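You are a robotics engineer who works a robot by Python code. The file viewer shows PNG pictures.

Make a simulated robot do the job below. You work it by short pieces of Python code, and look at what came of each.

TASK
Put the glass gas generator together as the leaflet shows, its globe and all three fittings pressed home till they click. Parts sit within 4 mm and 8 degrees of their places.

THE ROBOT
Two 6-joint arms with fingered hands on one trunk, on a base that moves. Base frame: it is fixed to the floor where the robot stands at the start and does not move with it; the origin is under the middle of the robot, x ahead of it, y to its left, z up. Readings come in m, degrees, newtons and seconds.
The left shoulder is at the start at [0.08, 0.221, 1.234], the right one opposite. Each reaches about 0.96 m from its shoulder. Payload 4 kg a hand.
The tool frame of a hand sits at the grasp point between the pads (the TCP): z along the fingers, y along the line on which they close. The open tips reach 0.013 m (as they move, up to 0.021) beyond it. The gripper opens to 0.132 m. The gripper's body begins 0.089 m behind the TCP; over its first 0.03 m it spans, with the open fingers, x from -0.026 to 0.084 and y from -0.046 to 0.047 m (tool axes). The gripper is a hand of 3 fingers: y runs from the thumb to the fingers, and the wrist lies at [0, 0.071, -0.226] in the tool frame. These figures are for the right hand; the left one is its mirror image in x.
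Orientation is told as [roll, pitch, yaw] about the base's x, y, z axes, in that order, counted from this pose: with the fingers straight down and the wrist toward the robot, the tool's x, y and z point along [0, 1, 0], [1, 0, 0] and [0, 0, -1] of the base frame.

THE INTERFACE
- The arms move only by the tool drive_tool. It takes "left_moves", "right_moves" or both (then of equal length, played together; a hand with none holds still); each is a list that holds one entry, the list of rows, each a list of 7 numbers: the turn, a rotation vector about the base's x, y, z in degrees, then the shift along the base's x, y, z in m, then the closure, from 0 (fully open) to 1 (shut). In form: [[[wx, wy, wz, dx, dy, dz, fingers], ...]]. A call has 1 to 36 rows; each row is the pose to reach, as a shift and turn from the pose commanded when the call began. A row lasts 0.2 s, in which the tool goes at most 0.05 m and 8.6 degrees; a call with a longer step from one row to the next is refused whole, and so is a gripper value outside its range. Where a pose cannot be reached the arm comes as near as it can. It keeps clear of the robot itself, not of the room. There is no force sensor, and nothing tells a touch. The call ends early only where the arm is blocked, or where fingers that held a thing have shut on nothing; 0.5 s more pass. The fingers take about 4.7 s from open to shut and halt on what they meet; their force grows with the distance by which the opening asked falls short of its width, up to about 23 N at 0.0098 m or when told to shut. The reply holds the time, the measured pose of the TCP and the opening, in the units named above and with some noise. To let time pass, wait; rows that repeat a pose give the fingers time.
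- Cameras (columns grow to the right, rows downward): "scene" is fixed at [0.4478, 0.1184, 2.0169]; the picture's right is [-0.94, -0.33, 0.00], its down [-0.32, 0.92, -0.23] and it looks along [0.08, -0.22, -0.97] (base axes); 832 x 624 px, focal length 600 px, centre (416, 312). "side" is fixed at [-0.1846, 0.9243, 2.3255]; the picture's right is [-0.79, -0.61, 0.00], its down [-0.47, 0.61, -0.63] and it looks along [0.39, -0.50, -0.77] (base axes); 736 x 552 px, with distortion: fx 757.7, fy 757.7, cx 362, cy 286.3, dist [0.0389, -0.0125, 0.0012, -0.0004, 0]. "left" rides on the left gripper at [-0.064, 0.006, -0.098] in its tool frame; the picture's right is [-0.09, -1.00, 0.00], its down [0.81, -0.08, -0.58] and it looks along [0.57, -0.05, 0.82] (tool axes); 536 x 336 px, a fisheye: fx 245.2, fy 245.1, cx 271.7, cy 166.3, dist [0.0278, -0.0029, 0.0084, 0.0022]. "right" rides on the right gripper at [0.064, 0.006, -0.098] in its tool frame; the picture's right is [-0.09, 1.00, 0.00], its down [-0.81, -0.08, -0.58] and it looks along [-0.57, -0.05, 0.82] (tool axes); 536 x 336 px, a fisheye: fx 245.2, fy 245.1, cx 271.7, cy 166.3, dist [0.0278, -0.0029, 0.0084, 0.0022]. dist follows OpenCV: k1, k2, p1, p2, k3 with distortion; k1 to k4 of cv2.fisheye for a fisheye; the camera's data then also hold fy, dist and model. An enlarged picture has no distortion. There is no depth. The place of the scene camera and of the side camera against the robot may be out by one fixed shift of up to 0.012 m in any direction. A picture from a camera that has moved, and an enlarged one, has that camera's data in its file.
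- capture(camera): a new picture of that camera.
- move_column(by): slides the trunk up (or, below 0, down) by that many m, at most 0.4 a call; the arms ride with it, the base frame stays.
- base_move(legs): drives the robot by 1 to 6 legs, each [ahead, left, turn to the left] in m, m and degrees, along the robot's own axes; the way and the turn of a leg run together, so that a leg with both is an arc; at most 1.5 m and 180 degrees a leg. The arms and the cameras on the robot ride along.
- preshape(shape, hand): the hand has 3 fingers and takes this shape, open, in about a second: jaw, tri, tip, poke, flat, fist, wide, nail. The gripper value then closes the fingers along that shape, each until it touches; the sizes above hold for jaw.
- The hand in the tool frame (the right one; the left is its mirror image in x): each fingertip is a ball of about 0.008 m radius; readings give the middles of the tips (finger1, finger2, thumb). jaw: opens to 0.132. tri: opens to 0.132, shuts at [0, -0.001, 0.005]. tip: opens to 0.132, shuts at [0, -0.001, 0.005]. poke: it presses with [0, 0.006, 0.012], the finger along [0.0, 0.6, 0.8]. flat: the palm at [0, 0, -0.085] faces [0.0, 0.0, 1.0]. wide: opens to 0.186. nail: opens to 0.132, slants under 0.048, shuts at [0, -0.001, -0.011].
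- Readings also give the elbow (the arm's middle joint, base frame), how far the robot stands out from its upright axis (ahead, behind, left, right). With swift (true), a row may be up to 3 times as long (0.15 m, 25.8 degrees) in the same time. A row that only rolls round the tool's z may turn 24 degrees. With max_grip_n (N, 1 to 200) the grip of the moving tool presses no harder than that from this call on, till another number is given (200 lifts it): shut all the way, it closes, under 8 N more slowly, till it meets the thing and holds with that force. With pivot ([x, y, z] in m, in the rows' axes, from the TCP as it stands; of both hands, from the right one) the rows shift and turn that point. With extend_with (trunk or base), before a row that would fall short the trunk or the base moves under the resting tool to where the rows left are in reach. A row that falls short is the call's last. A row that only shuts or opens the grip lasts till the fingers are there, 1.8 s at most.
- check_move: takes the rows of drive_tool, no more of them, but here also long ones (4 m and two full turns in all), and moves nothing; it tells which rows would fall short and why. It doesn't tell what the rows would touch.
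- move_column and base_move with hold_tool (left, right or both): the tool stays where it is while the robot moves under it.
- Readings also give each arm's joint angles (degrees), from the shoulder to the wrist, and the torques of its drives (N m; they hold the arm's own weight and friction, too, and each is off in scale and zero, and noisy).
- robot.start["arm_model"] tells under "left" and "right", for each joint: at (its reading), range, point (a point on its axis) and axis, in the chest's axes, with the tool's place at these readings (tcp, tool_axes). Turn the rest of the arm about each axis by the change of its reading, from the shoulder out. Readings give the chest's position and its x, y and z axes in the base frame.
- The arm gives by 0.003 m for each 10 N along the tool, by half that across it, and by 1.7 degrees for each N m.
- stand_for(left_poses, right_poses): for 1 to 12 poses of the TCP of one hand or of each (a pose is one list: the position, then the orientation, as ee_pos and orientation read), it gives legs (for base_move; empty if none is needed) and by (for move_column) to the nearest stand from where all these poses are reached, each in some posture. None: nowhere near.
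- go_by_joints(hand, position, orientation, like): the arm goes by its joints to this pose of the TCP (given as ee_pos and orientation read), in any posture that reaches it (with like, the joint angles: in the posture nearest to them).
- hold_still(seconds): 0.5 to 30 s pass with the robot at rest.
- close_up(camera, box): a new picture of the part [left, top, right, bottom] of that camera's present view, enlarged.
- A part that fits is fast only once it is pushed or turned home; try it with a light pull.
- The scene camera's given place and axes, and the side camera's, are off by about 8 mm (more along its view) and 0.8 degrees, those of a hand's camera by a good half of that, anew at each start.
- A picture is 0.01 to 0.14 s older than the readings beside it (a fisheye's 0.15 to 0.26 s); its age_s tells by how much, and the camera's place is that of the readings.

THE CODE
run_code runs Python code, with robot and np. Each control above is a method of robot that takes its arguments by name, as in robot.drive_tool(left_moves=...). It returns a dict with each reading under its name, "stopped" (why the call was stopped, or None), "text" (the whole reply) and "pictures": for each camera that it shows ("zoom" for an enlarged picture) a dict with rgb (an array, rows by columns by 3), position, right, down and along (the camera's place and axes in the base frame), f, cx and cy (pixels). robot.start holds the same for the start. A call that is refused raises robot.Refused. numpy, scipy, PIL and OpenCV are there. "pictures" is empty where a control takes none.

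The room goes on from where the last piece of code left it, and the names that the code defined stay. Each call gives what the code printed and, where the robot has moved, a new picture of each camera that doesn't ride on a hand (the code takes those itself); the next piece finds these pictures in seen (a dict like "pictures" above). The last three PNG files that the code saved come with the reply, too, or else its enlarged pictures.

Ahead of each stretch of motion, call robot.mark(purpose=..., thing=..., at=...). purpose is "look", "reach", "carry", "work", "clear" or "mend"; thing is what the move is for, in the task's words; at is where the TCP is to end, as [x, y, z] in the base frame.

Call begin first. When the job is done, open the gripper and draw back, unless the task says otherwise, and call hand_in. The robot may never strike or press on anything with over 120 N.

Request:
begin()

```text
The code runs in /workdir/runs/start0.
time: 0.0
left_ee_pos: [0.2813, 0.4292, 0.7059]
left_orientation: [21.4, -19.5, -3.7]
left_opening: 0.1317
left_shape: jaw
left_fingertips: [[-0.012, 0.0742, 0.0047], [0.0118, 0.0738, 0.0055], [0.0004, -0.0759, 0.0038]]
left_joint angles: [33.2, -22.9, 0.0, 128.0, -28.3, -110.6, -34.8]
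left_joint torques: [-0.21, 1.59, -0.15, 7.29, -0.45, 0.15, 0.07]
left_elbow: [-0.0118, 0.157, 0.8711]
right_ee_pos: [0.2612, -0.2189, 1.2921]
right_orientation: [0.0, -0.1, 0.0]
right_opening: 0.1317
right_shape: jaw
right_fingertips: [[0.0117, 0.0742, 0.0046], [-0.0117, 0.0744, 0.0048], [0.0, -0.0753, 0.004]]
right_joint angles: [-0.4, 78.8, 0.0, 129.1, -0.3, 112.2, 0.2]
right_joint torques: [1.25, 15.37, -1.77, -4.45, 0.1, -0.32, 0.21]
right_elbow: [0.4553, -0.2172, 1.2007]
trunk travel left (down, up): [-0.487, 0.353]
robot x, y, heading: [-0.0011, 0.0006, 0.1]
stands out: [0.526, 0.29, 0.447, 0.293]
chest position: [0.0029, 0.0005, 1.2356]
chest axes: [[1.0, 0.0, -0.0018], [0.0, 1.0, -0.0001], [0.0018, 0.0001, 1.0]]
at 0 s; pictures: scene, side
```

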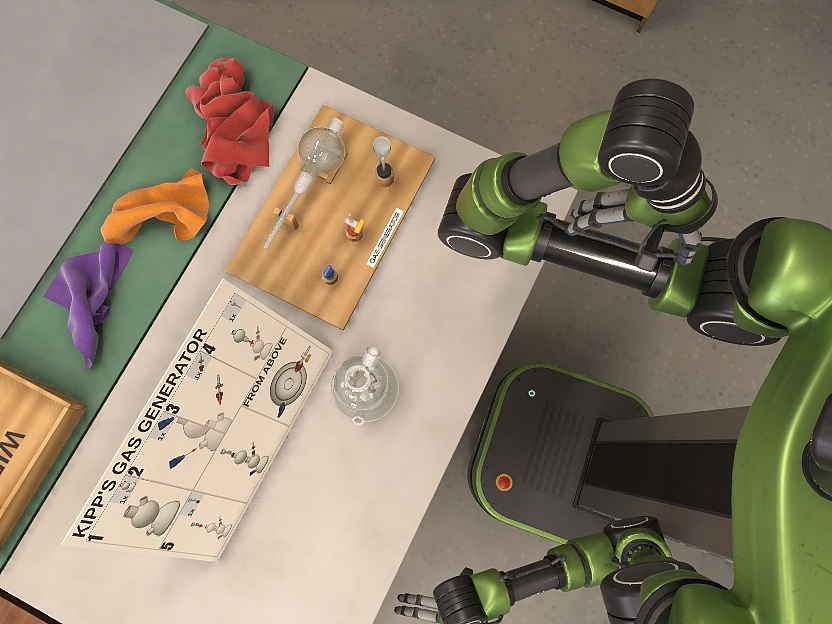

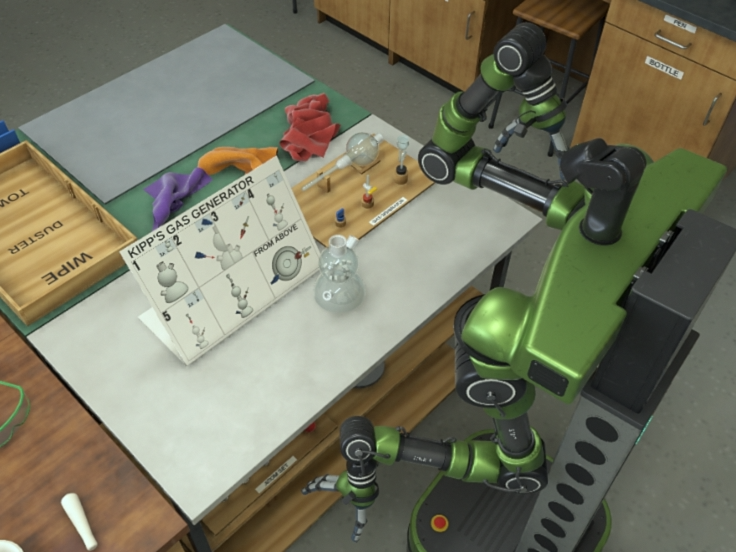

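```python
from PIL import Image
import cv2, json
def save(p,name):
    Image.fromarray(p['rgb']).save(name)
def zoom(cam,box,name=None):
    r=robot.close_up(camera=cam,box=box)
    p=r['pictures']['zoom']
    if name: save(p,name)
    return p
z1=zoom('side',[110,150,340,370],'a.png')
z2=zoom('scene',[50,270,350,570],'b.png')
z3=zoom('scene',[220,90,450,340],'c.png')
print({k:(v if k!='rgb' else v.shape) for k,v in z1.items()})
print(robot.start.keys())
print(robot.start['arm_model'])
```

```text
{'position': array([-0.1846,  0.9243,  2.3255]), 'right': array([-0.7933, -0.6089,  0.    ]), 'down': array([-0.4715,  0.6142, -0.6328]), 'along': array([ 0.3853, -0.502 , -0.7743]), 'f': 1896.8, 'cx': 709.5, 'cy': 340.9, 'age_s': 0.039, 'rgb': (550, 736, 3)}
dict_keys(['stopped', 'text', 'time', 'left_ee_pos', 'left_orientation', 'left_opening', 'left_shape', 'left_fingertips', 'left_joint angles', 'left_joint torques', 'left_elbow', 'right_ee_pos', 'right_orientation', 'right_opening', 'right_shape', 'right_fingertips', 'right_joint angles', 'right_joint torques', 'right_elbow', 'trunk travel left (down, up)', 'robot x, y, heading', 'stands out', 'chest position', 'chest axes', 'pictures', 'arm_model'])
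{'left': {'at': [33.2, -22.92, 0.0, 128.01, -28.3, -110.56, -34.84], 'range': [[-107.0, 107.0], [-66.0, 124.0], [0.0, 0.0], [2.0, 147.0], [-164.0, 164.0], [-115.0, 115.0], [-172.0, 172.0]], 'point': [[0.0776, 0.2207, 0.1039], [0.0778, 0.2207, 0.0003], [0.0413, 0.1967, -0.1034], [-0.0145, 0.1599, -0.36], [0.0822, 0.2232, -0.368], [0.27, 0.3462, -0.3071], [0.2458, 0.3674, -0.3693]], 'axis': [[-0.0018, -0.0001, 1.0], [0.5476, -0.8368, 0.0009], [0.0, 0.0, 0.0], [0.5476, -0.8368, 0.0009], [-0.8074, -0.5287, -0.2618], [0.5862, -0.6692, -0.4567], [0.3456, -0.3033, 0.888]], 'slides': [False, False, False, False, False, False, False], 'tcp': [0.2796, 0.4282, -0.5287], 'tool_axes': [[-0.0626, 0.9368, 0.3443], [0.9394, -0.0612, 0.3373], [0.3371, 0.3445, -0.8762]]}, 'right': {'at': [-0.44, 78.82, 0.0, 129.06, -0.31, 112.21, 0.23], 'range': [[-107.0, 107.0], [-66.0, 124.0], [0.0, 0.0], [2.0, 147.0], [-164.0, 164.0], [-115.0, 115.0], [-172.0, 172.0]], 'point': [[0.0776, -0.2209, 0.1039], [0.0778, -0.2209, 0.0003], [0.1882, -0.2201, -0.0214], [0.4531, -0.218, -0.0345], [0.4352, -0.2182, 0.0799], [0.3261, -0.219, 0.2853], [0.2813, -0.219, 0.2315]], 'axis': [[0.0018, 0.0001, -1.0], [0.0078, -1.0, -0.0001], [0.0, 0.0, 0.0], [0.0078, -1.0, -0.0001], [-0.4693, -0.0037, 0.883], [0.003, -1.0, -0.0026], [-0.6402, 0.0001, -0.7682]], 'slides': [False, False, False, False, False, False, False], 'tcp': [0.2562, -0.219, 0.0594], 'tool_axes': [[0.0001, 1.0, 0.0001], [1.0, -0.0001, 0.0034], [0.0034, 0.0001, -1.0]]}}
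at 0 s; pictures: a.png, b.png, c.png
```

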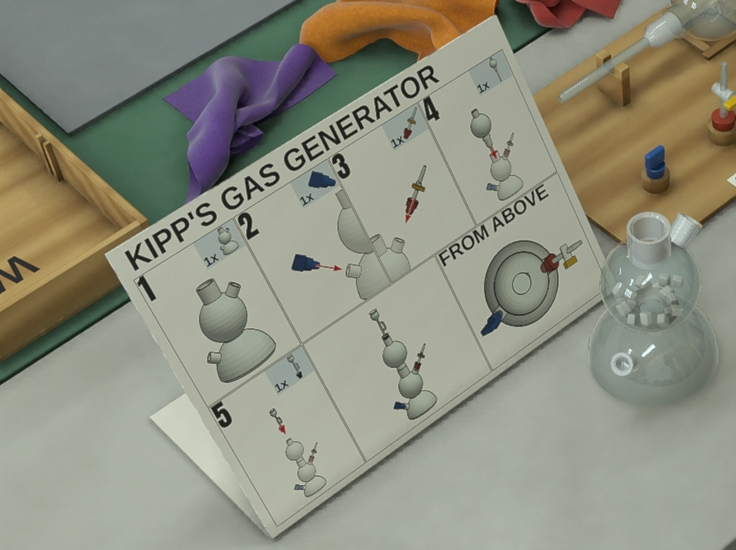

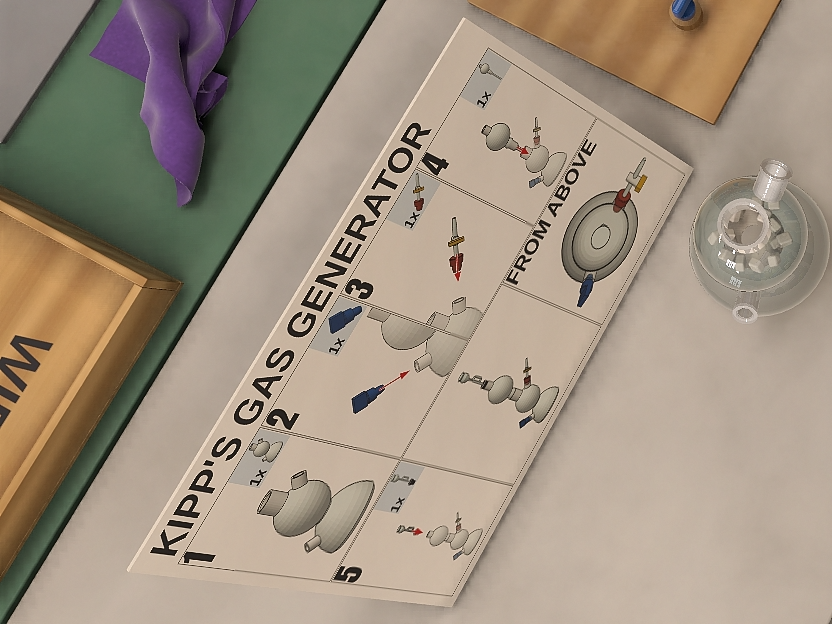

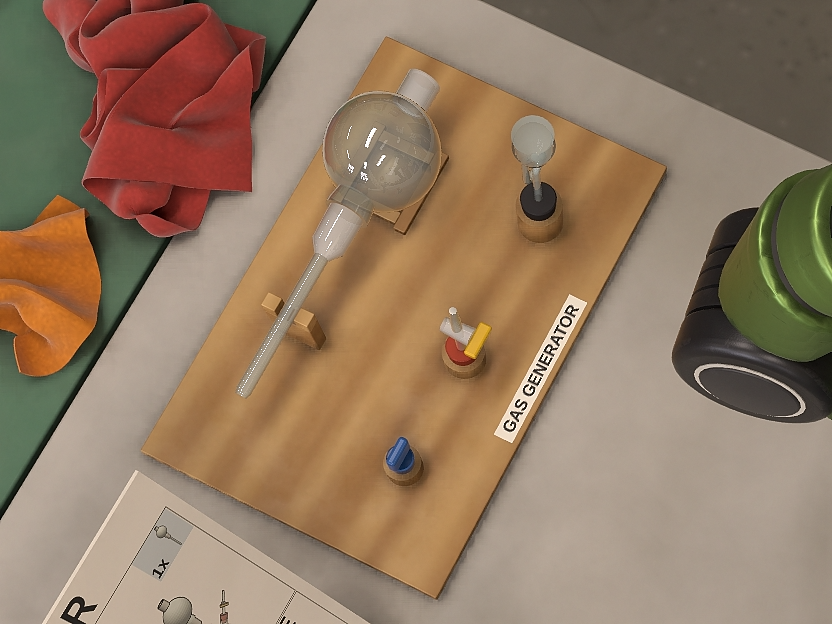

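```python
S0=robot.start['pictures']
def ray(p,uv):
    uv=np.array(uv,float)
    fy=p.get('fy',p['f'])
    if 'dist' in p and p.get('dist') is not None and np.any(np.array(p['dist'])!=0):
        K=np.array([[p['f'],0,p['cx']],[0,fy,p['cy']],[0,0,1]])
        if 'fish' in str(p.get('model','')):
            n=cv2.fisheye.undistortPoints(uv.reshape(1,1,2),K,np.array(p['dist'],float)).ravel()
        else:
            n=cv2.undistortPoints(uv.reshape(1,1,2),K,np.array(p['dist'],float)).ravel()
    else:
        n=np.array([(uv[0]-p['cx'])/p['f'],(uv[1]-p['cy'])/fy])
    d=n[0]*np.array(p['right'])+n[1]*np.array(p['down'])+np.array(p['along'])
    return np.array(p['position'],float),d/np.linalg.norm(d)
def proj(p,X):
    X=np.atleast_2d(np.array(X,float))
    R=np.array([p['right'],p['down'],p['along']],float)
    c=(X-np.array(p['position']))@R.T
    fy=p.get('fy',p['f'])
    K=np.array([[p['f'],0,p['cx']],[0,fy,p['cy']],[0,0,1]])
    if 'dist' in p and p.get('dist') is not None and np.any(np.array(p['dist'])!=0):
        if 'fish' in str(p.get('model','')):
            u,_=cv2.fisheye.projectPoints(c.reshape(-1,1,3),np.zeros(3),np.zeros(3),K,np.array(p['dist'],float))
        else:
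            u,_=cv2.projectPoints(c.reshape(-1,1,3),np.zeros(3),np.zeros(3),K,np.array(p['dist'],float))
        return u.reshape(-1,2)
    return np.stack([c[:,0]/c[:,2]*p['f']+p['cx'],c[:,1]/c[:,2]*fy+p['cy']],1)
def tri(*obs):
    A=np.zeros((3,3));b=np.zeros(3);rs=[]
    for p,uv in obs:
        o,d=ray(p,uv);M=np.eye(3)-np.outer(d,d);A+=M;b+=M@o;rs.append((o,d))
    X=np.linalg.solve(A,b)
    return X,[float(np.linalg.norm(np.cross(X-o,d))) for o,d in rs]
def onz(p,uv,z):
    o,d=ray(p,uv);return o+d*(z-o[2])/d[2]
print({k:(v if k!='rgb' else v.shape) for k,v in S0['side'].items()})
print({k:(v if k!='rgb' else v.shape) for k,v in S0['scene'].items()})
cs=[((105,253),(129,571)),((496,15),(464,17)),((275,537),(454,606))]
C=[]
for a,b in cs:
    X,e=tri((z1,a),(z2,b));C.append(X);print(X,e)
TL,TR,BL=C;BR=TR+BL-TL
def rect(cam,u0,u1,v0,v1,W=900):
    P=[TL+(TR-TL)*u+(BL-TL)*v for u,v in [(u0,v0),(u1,v0),(u1,v1),(u0,v1)]]
    uv=proj(S0[cam],P);lo=uv.min(0)-2;hi=uv.max(0)+2
    z=zoom(cam,[int(lo[0]),int(lo[1]),int(hi[0]),int(hi[1])])
    uv=proj(z,P)
    H=int(W*np.linalg.norm(P[3]-P[0])/np.linalg.norm(P[1]-P[0]))
    M=cv2.getPerspectiveTransform(uv.astype(np.float32),np.float32([[0,0],[W,0],[W,H],[0,H]]))
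    return cv2.warpPerspective(z['rgb'],M,(W,H),flags=cv2.INTER_CUBIC)
Image.fromarray(np.hstack([rect('side',.25,.51,.1,.57,600),rect('side',.49,.75,.1,.57,600)])).save('a.png')
Image.fromarray(np.hstack([rect('side',.33,.67,.53,1,700),rect('side',.66,1,.53,1,700)])).save('b.png')
Image.fromarray(np.hstack([rect('scene',.33,.67,.53,1,700),rect('scene',.66,1,.53,1,700)])).save('c.png')
```

```text
{'position': array([-0.1846,  0.9243,  2.3255]), 'right': array([-0.7933, -0.6089,  0.    ]), 'down': array([-0.4715,  0.6142, -0.6328]), 'along': array([ 0.3853, -0.502 , -0.7743]), 'f': 757.7, 'cx': 362.0, 'cy': 286.3, 'fy': 757.7, 'dist': array([ 0.0389, -0.0125,  0.0012, -0.0004,  0.    ]), 'model': 'radial', 'age_s': 0.039, 'rgb': (552, 736, 3)}
{'position': array([0.4478, 0.1184, 2.0169]), 'right': array([-0.9433, -0.3319,  0.    ]), 'down': array([-0.323 ,  0.918 , -0.2301]), 'along': array([ 0.0763, -0.217 , -0.9732]), 'f': 600.0, 'cx': 416.0, 'cy': 312.0, 'age_s': 0.021, 'rgb': (624, 832, 3)}
[0.86251062 0.39181977 1.14567929] [0.0015865827871938112, 0.00158658278719353]
[ 0.80557483 -0.03087899  1.1443178 ] [0.00409218831555663, 0.004092188315556083]
[0.7149185  0.4089541  0.87419218] [0.0037663385640103186, 0.003766338564010299]
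at 0 s; pictures: a.png, b.png, c.png
```

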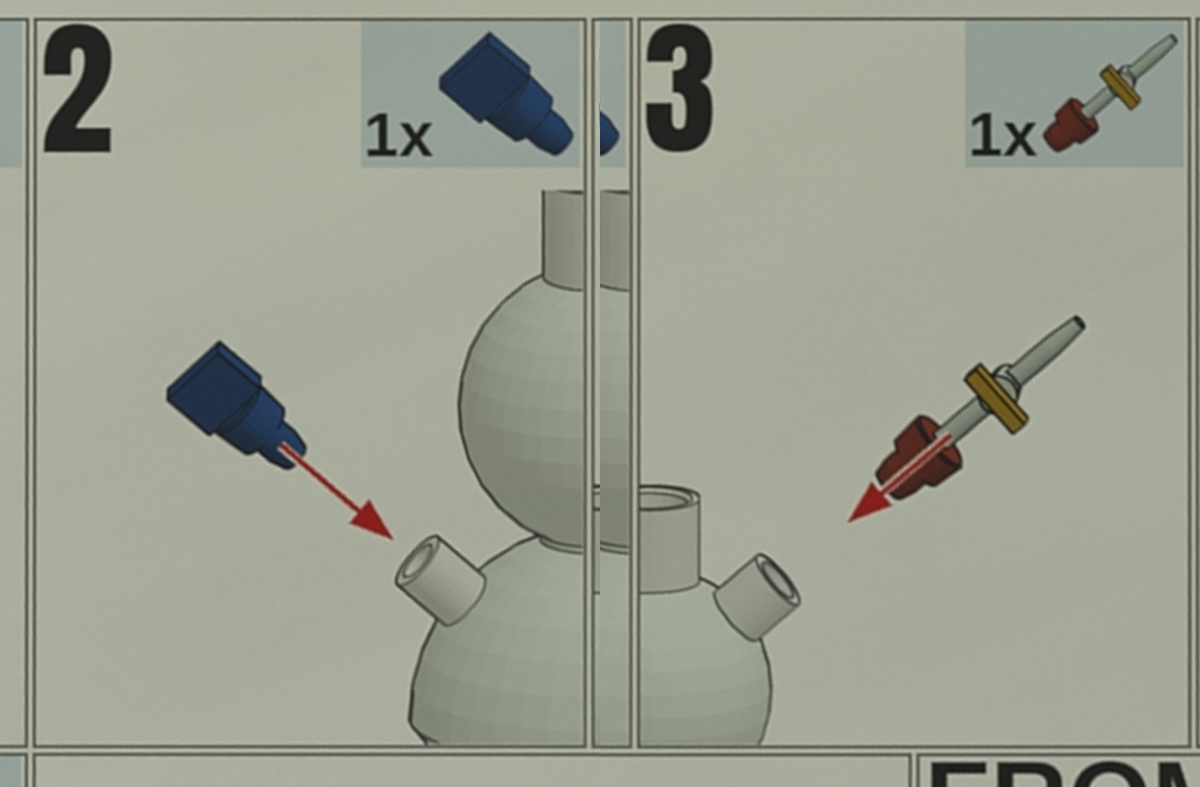

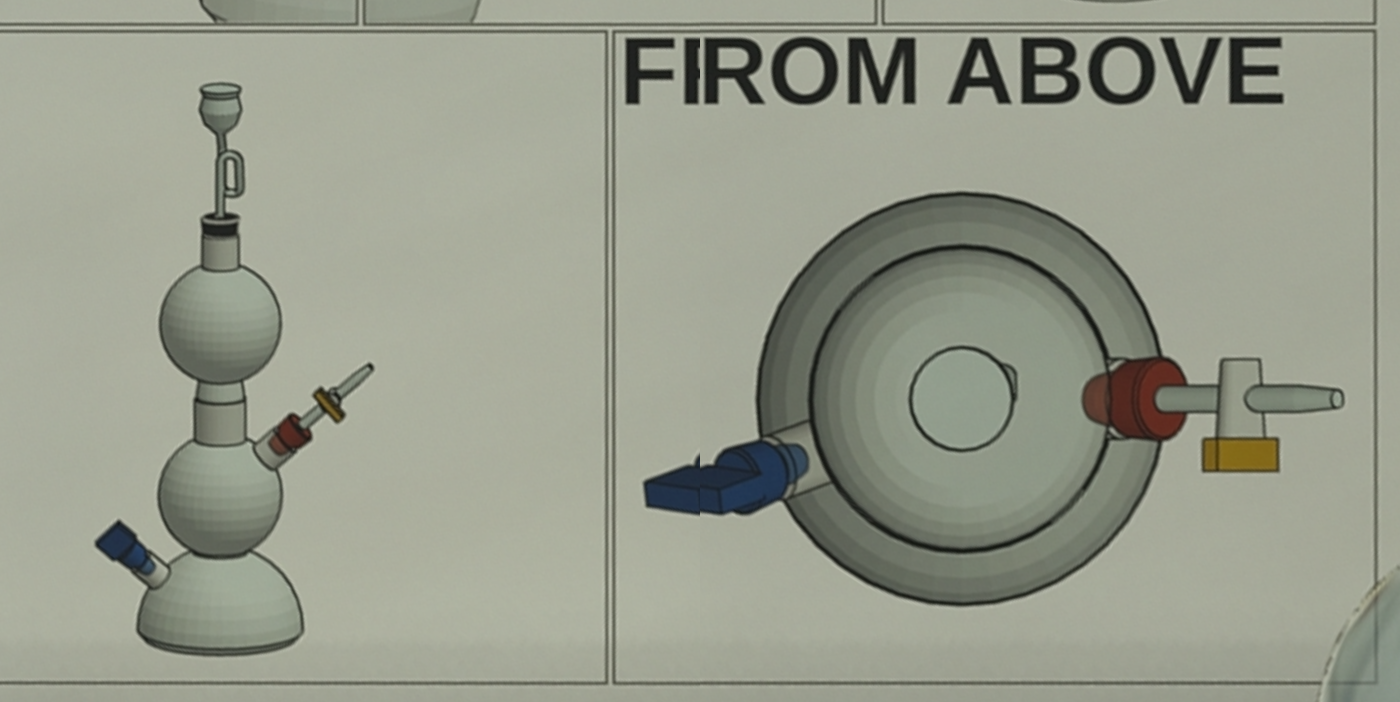

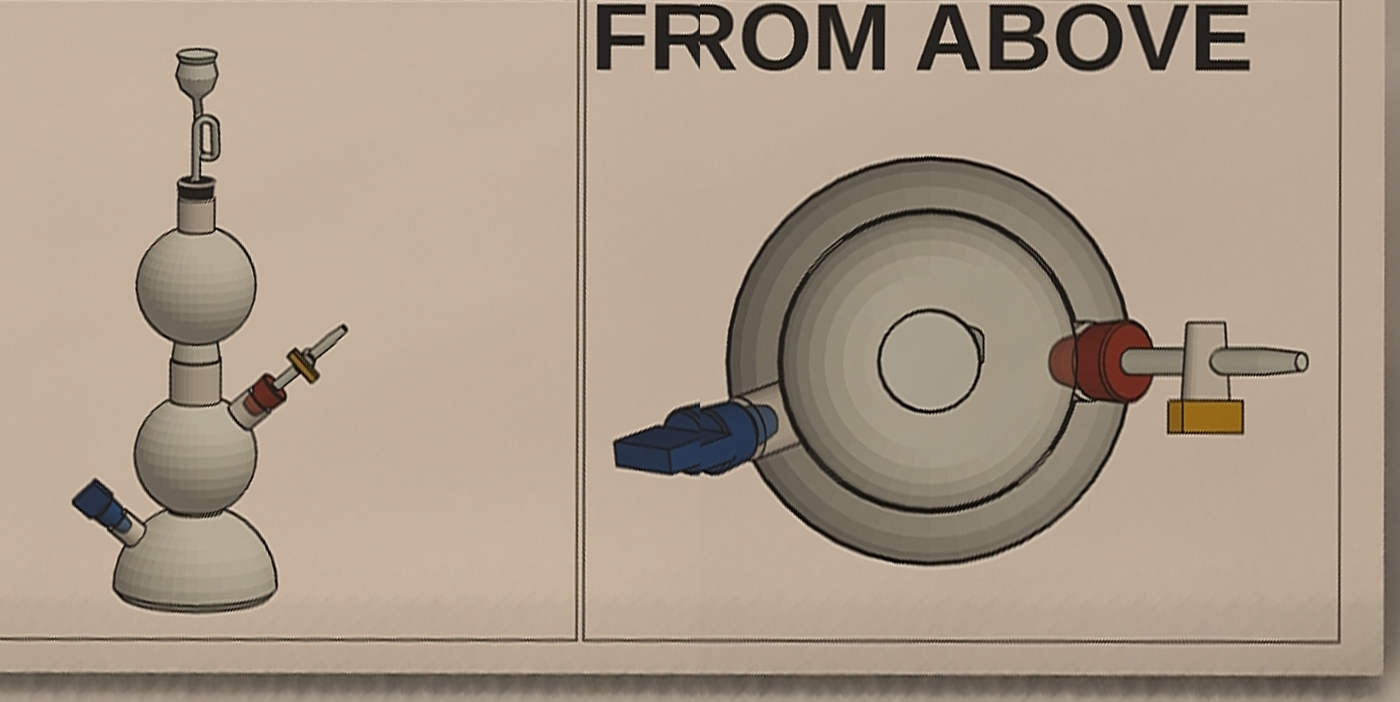

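```python
Image.fromarray(np.hstack([rect('side',.0,.26,.1,.57,600),rect('side',.74,1,.1,.57,600)])).save('a.png')
Image.fromarray(np.hstack([rect('side',.0,.34,.53,1,700),rect('side',.655,.995,.53,1,700)])).save('b.png')
Image.fromarray(rect('side',.35,.53,.57,.99,600)).save('c.png')
```

```text
at 0 s; pictures: a.png, b.png, c.png
```

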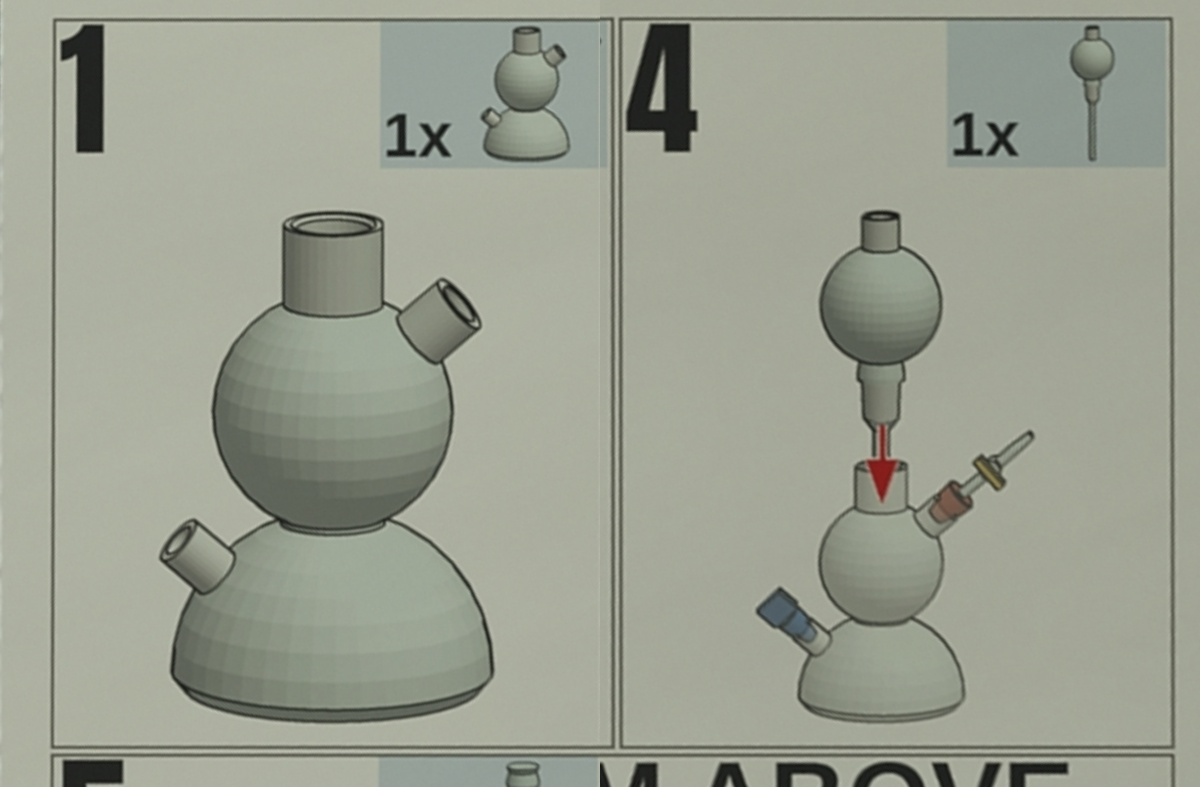

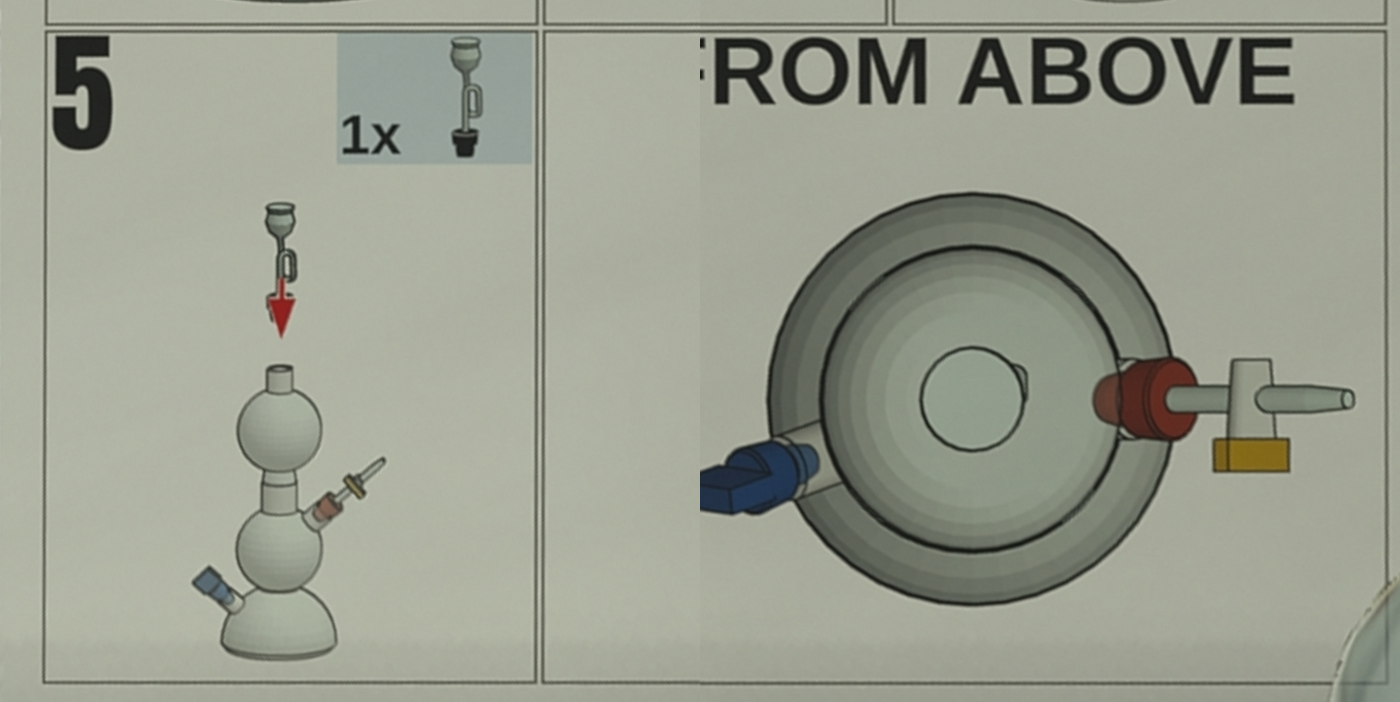

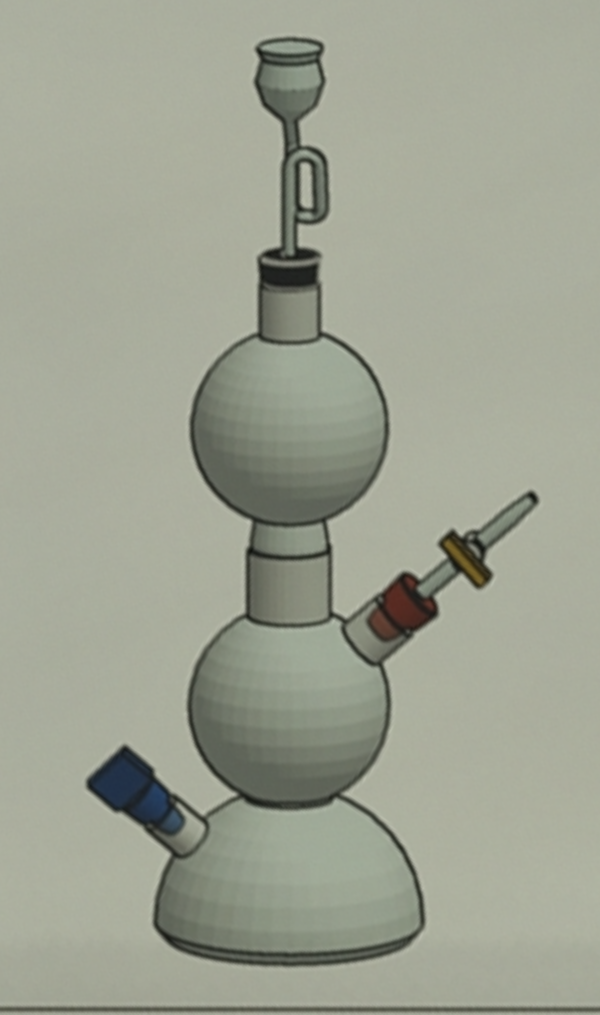

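```python
vs=zoom('scene',[305,340,425,430],'a.png')
vd=zoom('side',[280,228,400,318],'b.png')
pd=zoom('side',[290,120,440,232],'c.png')
```

```text
at 0 s; pictures: a.png, b.png, c.png
```

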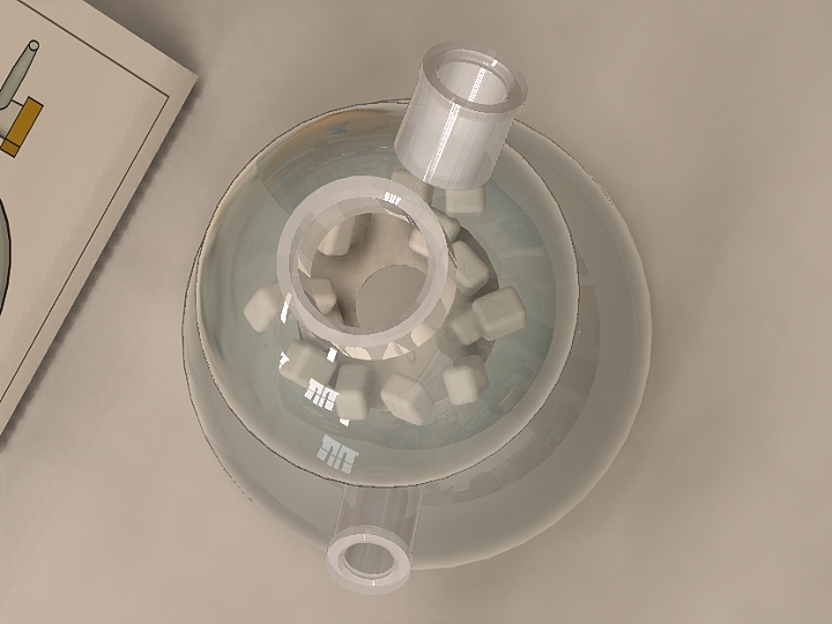

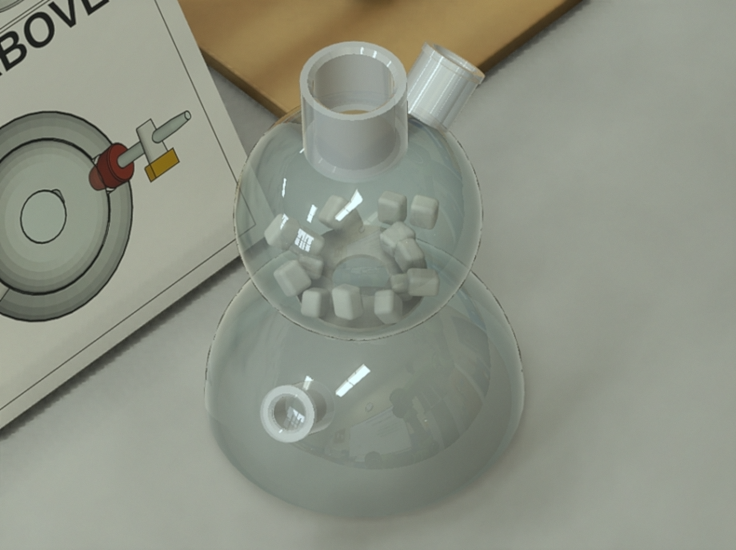

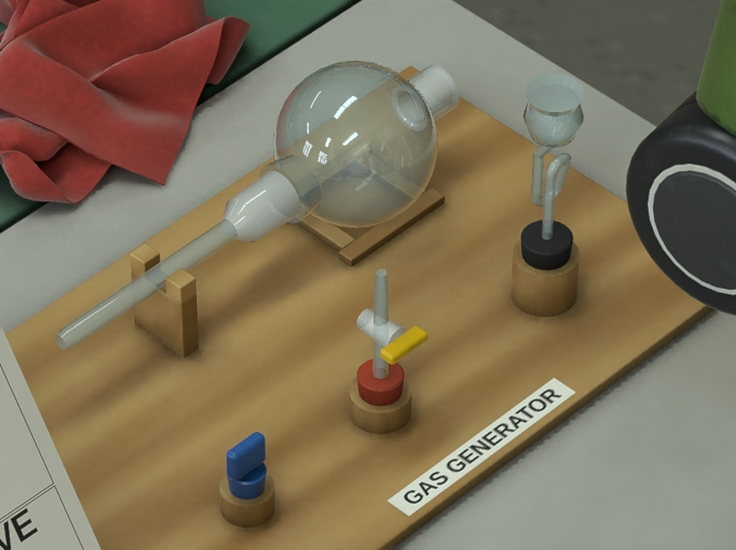

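```python
def zc(cam,u,v,w=60):
    return zoom(cam,[int(u-w),int(v-w*.75),int(u+w),int(v+w*.75)])
bs=zc('scene',330,272,24); bd=zc('side',341,217,24)
ts=zc('scene',355,227,28); td=zc('side',368,191,28)
fs=zc('scene',383,162,40); fd=zc('side',402,160,40)
for n,a,b in [('a',bs,bd),('b',ts,td),('c',fs,fd)]:
    im=np.zeros((624,832+736,3),np.uint8);im[:a['rgb'].shape[0],:a['rgb'].shape[1]]=a['rgb'];im[:b['rgb'].shape[0],832:832+b['rgb'].shape[1]]=b['rgb']
    Image.fromarray(im).save(n+'.png');print(a['rgb'].shape,b['rgb'].shape,a['f'],b['f'])
```

```text
(624, 832, 3) (550, 736, 3) 9600.6 11578.6
(624, 832, 3) (550, 736, 3) 8914.8 9944.2
(624, 832, 3) (550, 736, 3) 6240.4 6966.5
at 0 s; pictures: a.png, b.png, c.png
```

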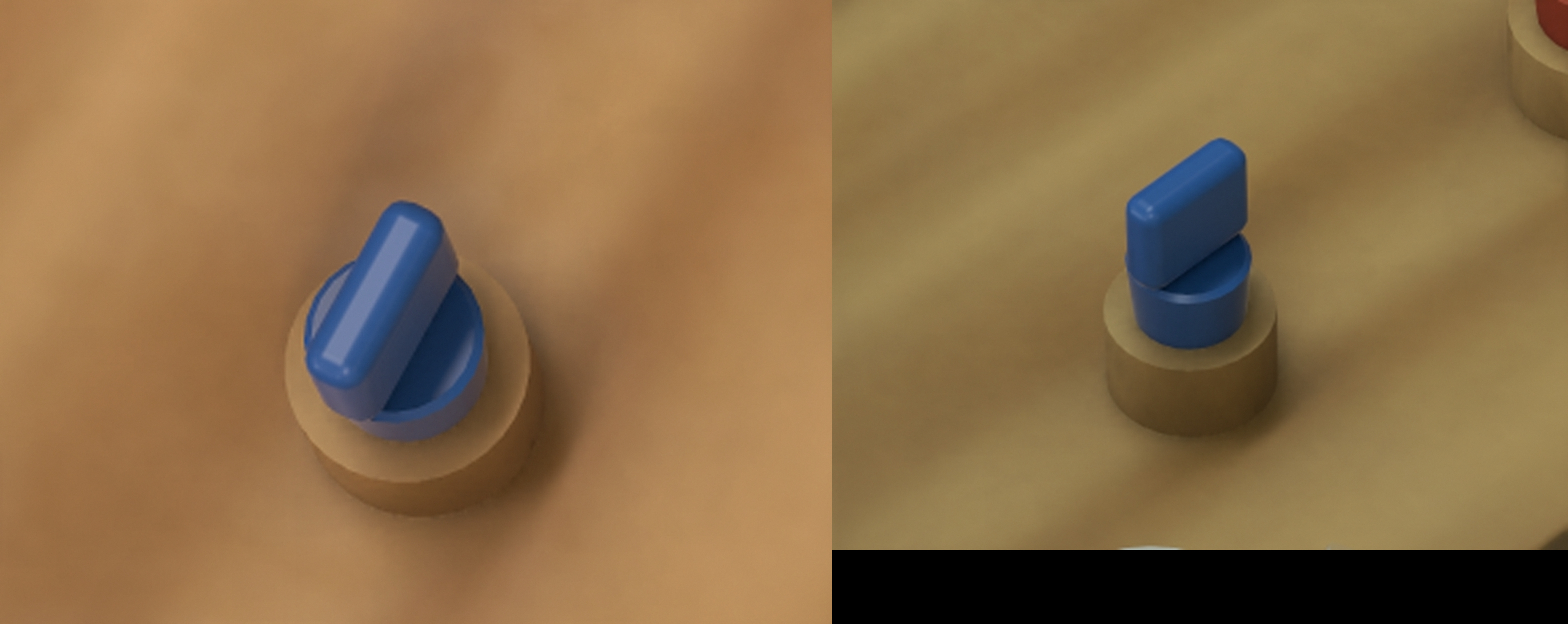

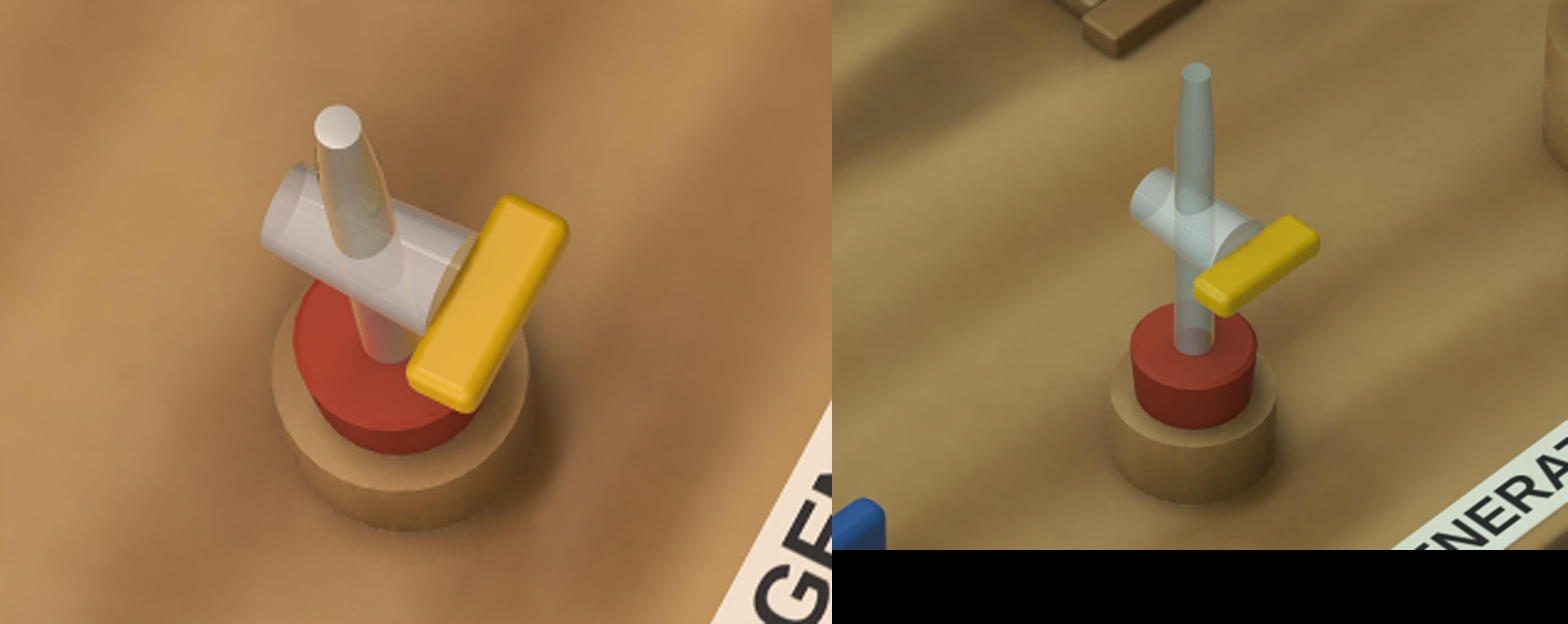

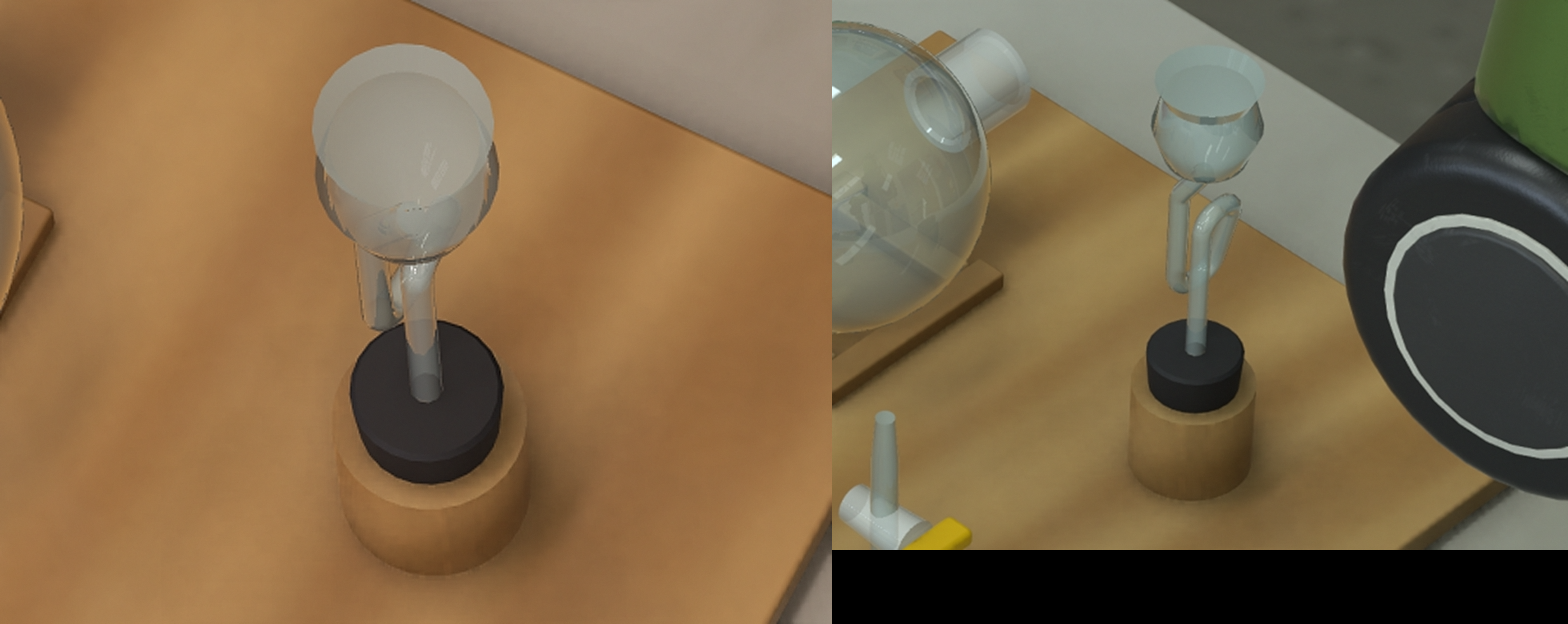

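```python
def pair(a,b,n):
    A=a['rgb'] if isinstance(a,dict) else a;B=b['rgb'] if isinstance(b,dict) else b
    im=np.zeros((max(A.shape[0],B.shape[0]),A.shape[1]+B.shape[1],3),np.uint8);im[:A.shape[0],:A.shape[1]]=A;im[:B.shape[0],A.shape[1]:]=B
    Image.fromarray(im).save(n+'.png')
gs=zc('scene',305,184,95); gd=zc('side',343,163,55)
pair(gs,gd,'a')
L0=robot.capture(camera='left')['pictures']['left'];R0=robot.capture(camera='right')['pictures']['right']
pair(L0,R0,'b')
print({k:(v if k!='rgb' else v.shape) for k,v in R0.items()})
```

```text
{'position': array([ 0.2665, -0.1559,  1.3903]), 'right': array([ 0.9958, -0.0919, -0.001 ]), 'down': array([-0.0746, -0.8145,  0.5754]), 'along': array([-0.0537, -0.5729, -0.8179]), 'f': 245.2, 'cx': 271.7, 'cy': 166.3, 'fy': 245.1, 'dist': array([ 0.0278, -0.0029,  0.0084,  0.0022]), 'model': 'fisheye', 'age_s': 0.176, 'rgb': (336, 536, 3)}
at 0 s; pictures: a.png, b.png
```

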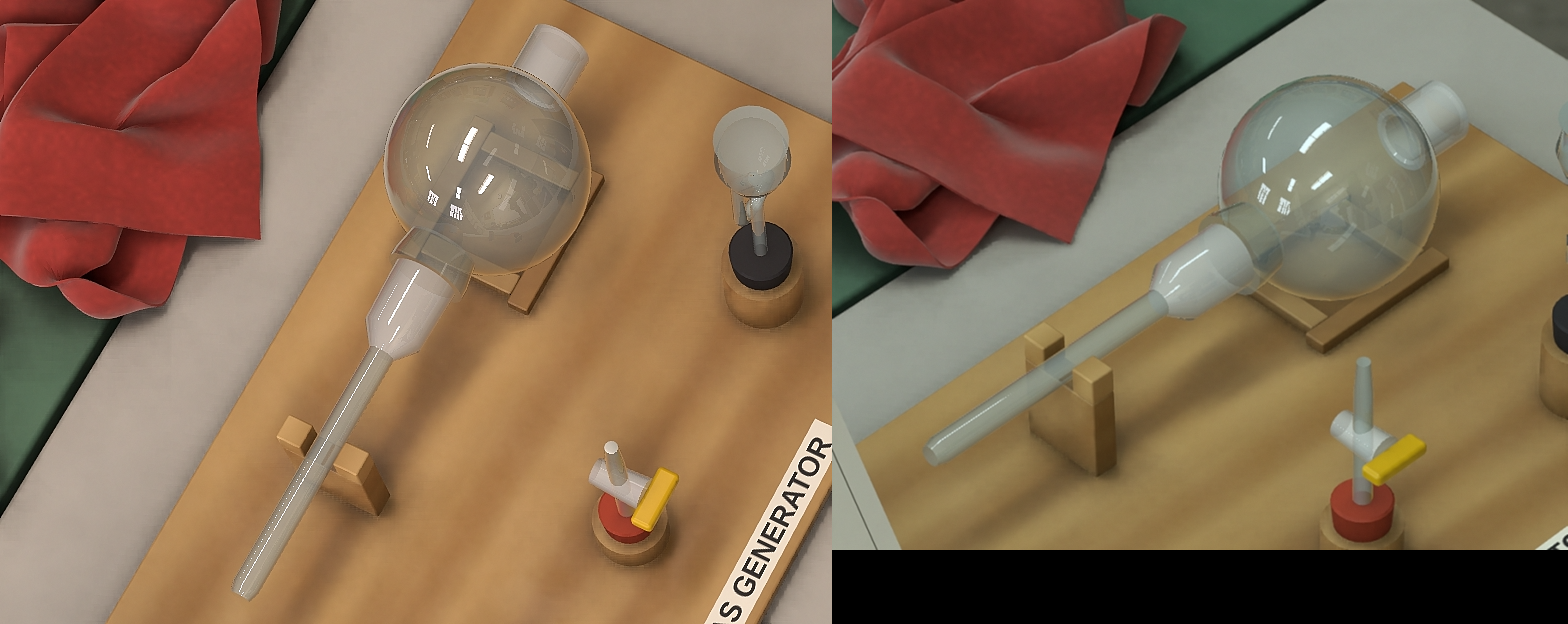

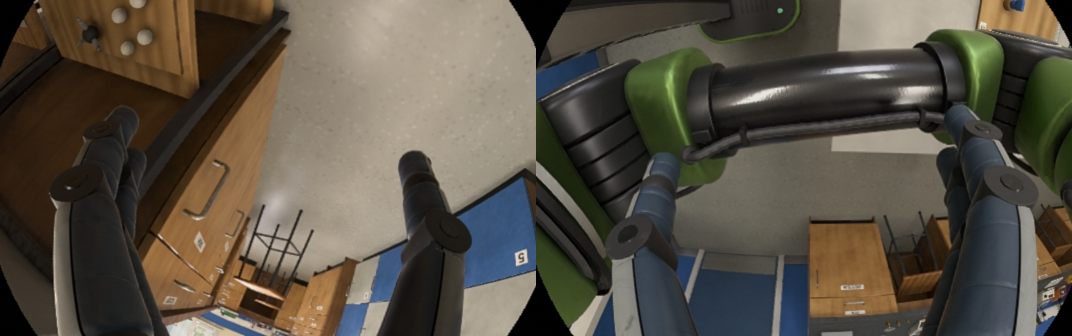

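```python
np.set_printoptions(precision=4,suppress=True,linewidth=160)
F={
'neck_top':[(vs,(363,261)),(vd,(353,82))],
'drain':[(vs,(369,560)),(vd,(288,413))],
'tapneck':[(vs,(474,77)),(vd,(454,60))],
'midball':[(vs,(387,294)),(vd,(358,217))],
'blue_top':[(bs,(372,290)),(bd,(1184-832,178))],
'blue_cap':[(bs,(394,334)),(bd,(1188-832,259))],
'blue_wood':[(bs,(408,364)),(bd,(1190-832,311))],
'tap_tip':[(ts,(338,127)),(td,(1196-832,72))],
'tap_red':[(ts,(386,338)),(td,(1194-832,343))],
'tap_wood':[(ts,(400,371)),(td,(1193-832,389))],
'tap_yel':[(ts,(487,298)),(td,(1257-832,260))],
'fun_top':[(fs,(403,127)),(fd,(1210-832,81))],
'fun_blk':[(fs,(426,390)),(fd,(1195-832,350))],
'fun_wood':[(fs,(429,420)),(fd,(1193-832,386))],
'g_ball':[(gs,(488,169)),(gd,(1329-832,187))],
'g_tip':[(gs,(242,593)),(gd,(931-832,456))],
'g_cone':[(gs,(381,352)),(gd,(1159-832,302))],
'g_neck':[(gs,(562,42)),(gd,(1447-832,106))],
'board1':[(z3,(386,37)),(pd,(411,66))],
'board2':[(z3,(141,451)),(pd,(-80,390))],
'tbl':[(S0['scene'],(309,66)),(S0['side'],(372,115))],
}
P0={}
for k,o in F.items():
    X,e=tri(*o);P0[k]=X;print(k,X,np.array(e))
for u in [(309,66),(375,622),(540,265),(490,150)]:
    print(onz(S0['scene'],u,0.87))
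```

```text
neck_top [0.5723 0.0354 1.0599] [0.0039 0.0039]
drain [0.5603 0.096  0.9326] [0.0043 0.0043]
tapneck [ 0.5666 -0.0175  1.0302] [0.0041 0.0041]
midball [0.5738 0.0343 0.9815] [0.0044 0.0044]
blue_top [ 0.7159 -0.1478  0.9251] [0.0043 0.0043]
blue_cap [ 0.7163 -0.1485  0.9047] [0.0044 0.0044]
blue_wood [ 0.7164 -0.1486  0.8918] [0.0045 0.0045]
tap_tip [ 0.7023 -0.2488  0.9813] [0.0042 0.0042]
tap_red [ 0.7041 -0.2502  0.905 ] [0.0048 0.0048]
tap_wood [ 0.7041 -0.2505  0.8917] [0.0044 0.0044]
tap_yel [ 0.6859 -0.2476  0.9406] [0.0043 0.0043]
fun_top [ 0.6861 -0.3818  1.0228] [0.0039 0.0039]
fun_blk [ 0.688  -0.3838  0.9179] [0.0042 0.0042]
fun_wood [ 0.6888 -0.3851  0.9022] [0.0041 0.0041]
g_ball [ 0.8194 -0.3791  0.9206] [0.0042 0.0042]
g_tip [ 0.8459 -0.151   0.9223] [0.004 0.004]
g_cone [ 0.831  -0.2781  0.9219] [0.0044 0.0044]
g_neck [ 0.8105 -0.4506  0.9216] [0.0042 0.0042]
board1 [ 0.8739 -0.5048  0.8678] [0.0045 0.0045]
board2 [ 0.9036 -0.0894  0.9021] [0.0097 0.0097]
tbl [ 0.9494 -0.5984  0.8412] [0.0035 0.0035]
[ 0.9397 -0.5787  0.87  ]
[0.4204 0.4124 0.87  ]
[ 0.3357 -0.3109  0.87  ]
[ 0.5072 -0.5183  0.87  ]
at 0 s; pictures: none, as the robot has not moved
```

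```python
from scipy.spatial.transform import Rotation as Rot, Slerp
from scipy.optimize import least_squares
RB=np.array([[0,1,0],[1,0,0],[0,0,-1.]]).T
def ori2R(o): return Rot.from_euler('xyz',o,degrees=True).as_matrix()@RB
def R2ori(R): return Rot.from_matrix(R@RB.T).as_euler('xyz',degrees=True)
def pose(st,h): return np.array(st[h+'_ee_pos']),ori2R(st[h+'_orientation'])
def tips(st,h):
    p,R=pose(st,h);return p+np.array(st[h+'_fingertips'])@R.T
ST=robot.start
print(pose(ST,'left')[1].T)
def mark(p,X,col=(255,0,0),r=3,im=None):
    im=p['rgb'].copy() if im is None else im
    for u in proj(p,X):
        if np.all(np.abs(u)<1e4): cv2.circle(im,(int(round(u[0]*8)),int(round(u[1]*8))),r*8,col,1,cv2.LINE_AA,3)
    return im
def zat(cam,X,w,P=None):
    u=proj(S0[cam] if P is None else P,X).mean(0)
    H,W=(S0[cam] if P is None else P)['rgb'].shape[:2]
    h=w*H/W
    u[0]=np.clip(u[0],w,W-w);u[1]=np.clip(u[1],h,H-h)
    return zoom(cam,[int(u[0]-w),int(u[1]-h),int(u[0]+w),int(u[1]+h)])
tl=tips(ST,'left');tr=tips(ST,'right')
c_ls=zat('scene',tl[:2],65);c_ld=zat('side',tl,65);c_rs=zat('scene',tr,100);c_rd=zat('side',tr,65)
pair(mark(c_ls,tl),mark(c_ld,tl),'a');pair(mark(c_rs,tr),mark(c_rd,tr),'b')
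pair(zoom('scene',[420,60,780,330]),zoom('side',[400,15,640,195]),'c')
```

```text
[[-0.0615  0.937   0.3439]
 [ 0.9407 -0.0608  0.3338]
 [ 0.3337  0.3441 -0.8777]]
at 0 s; pictures: a.png, b.png, c.png
```

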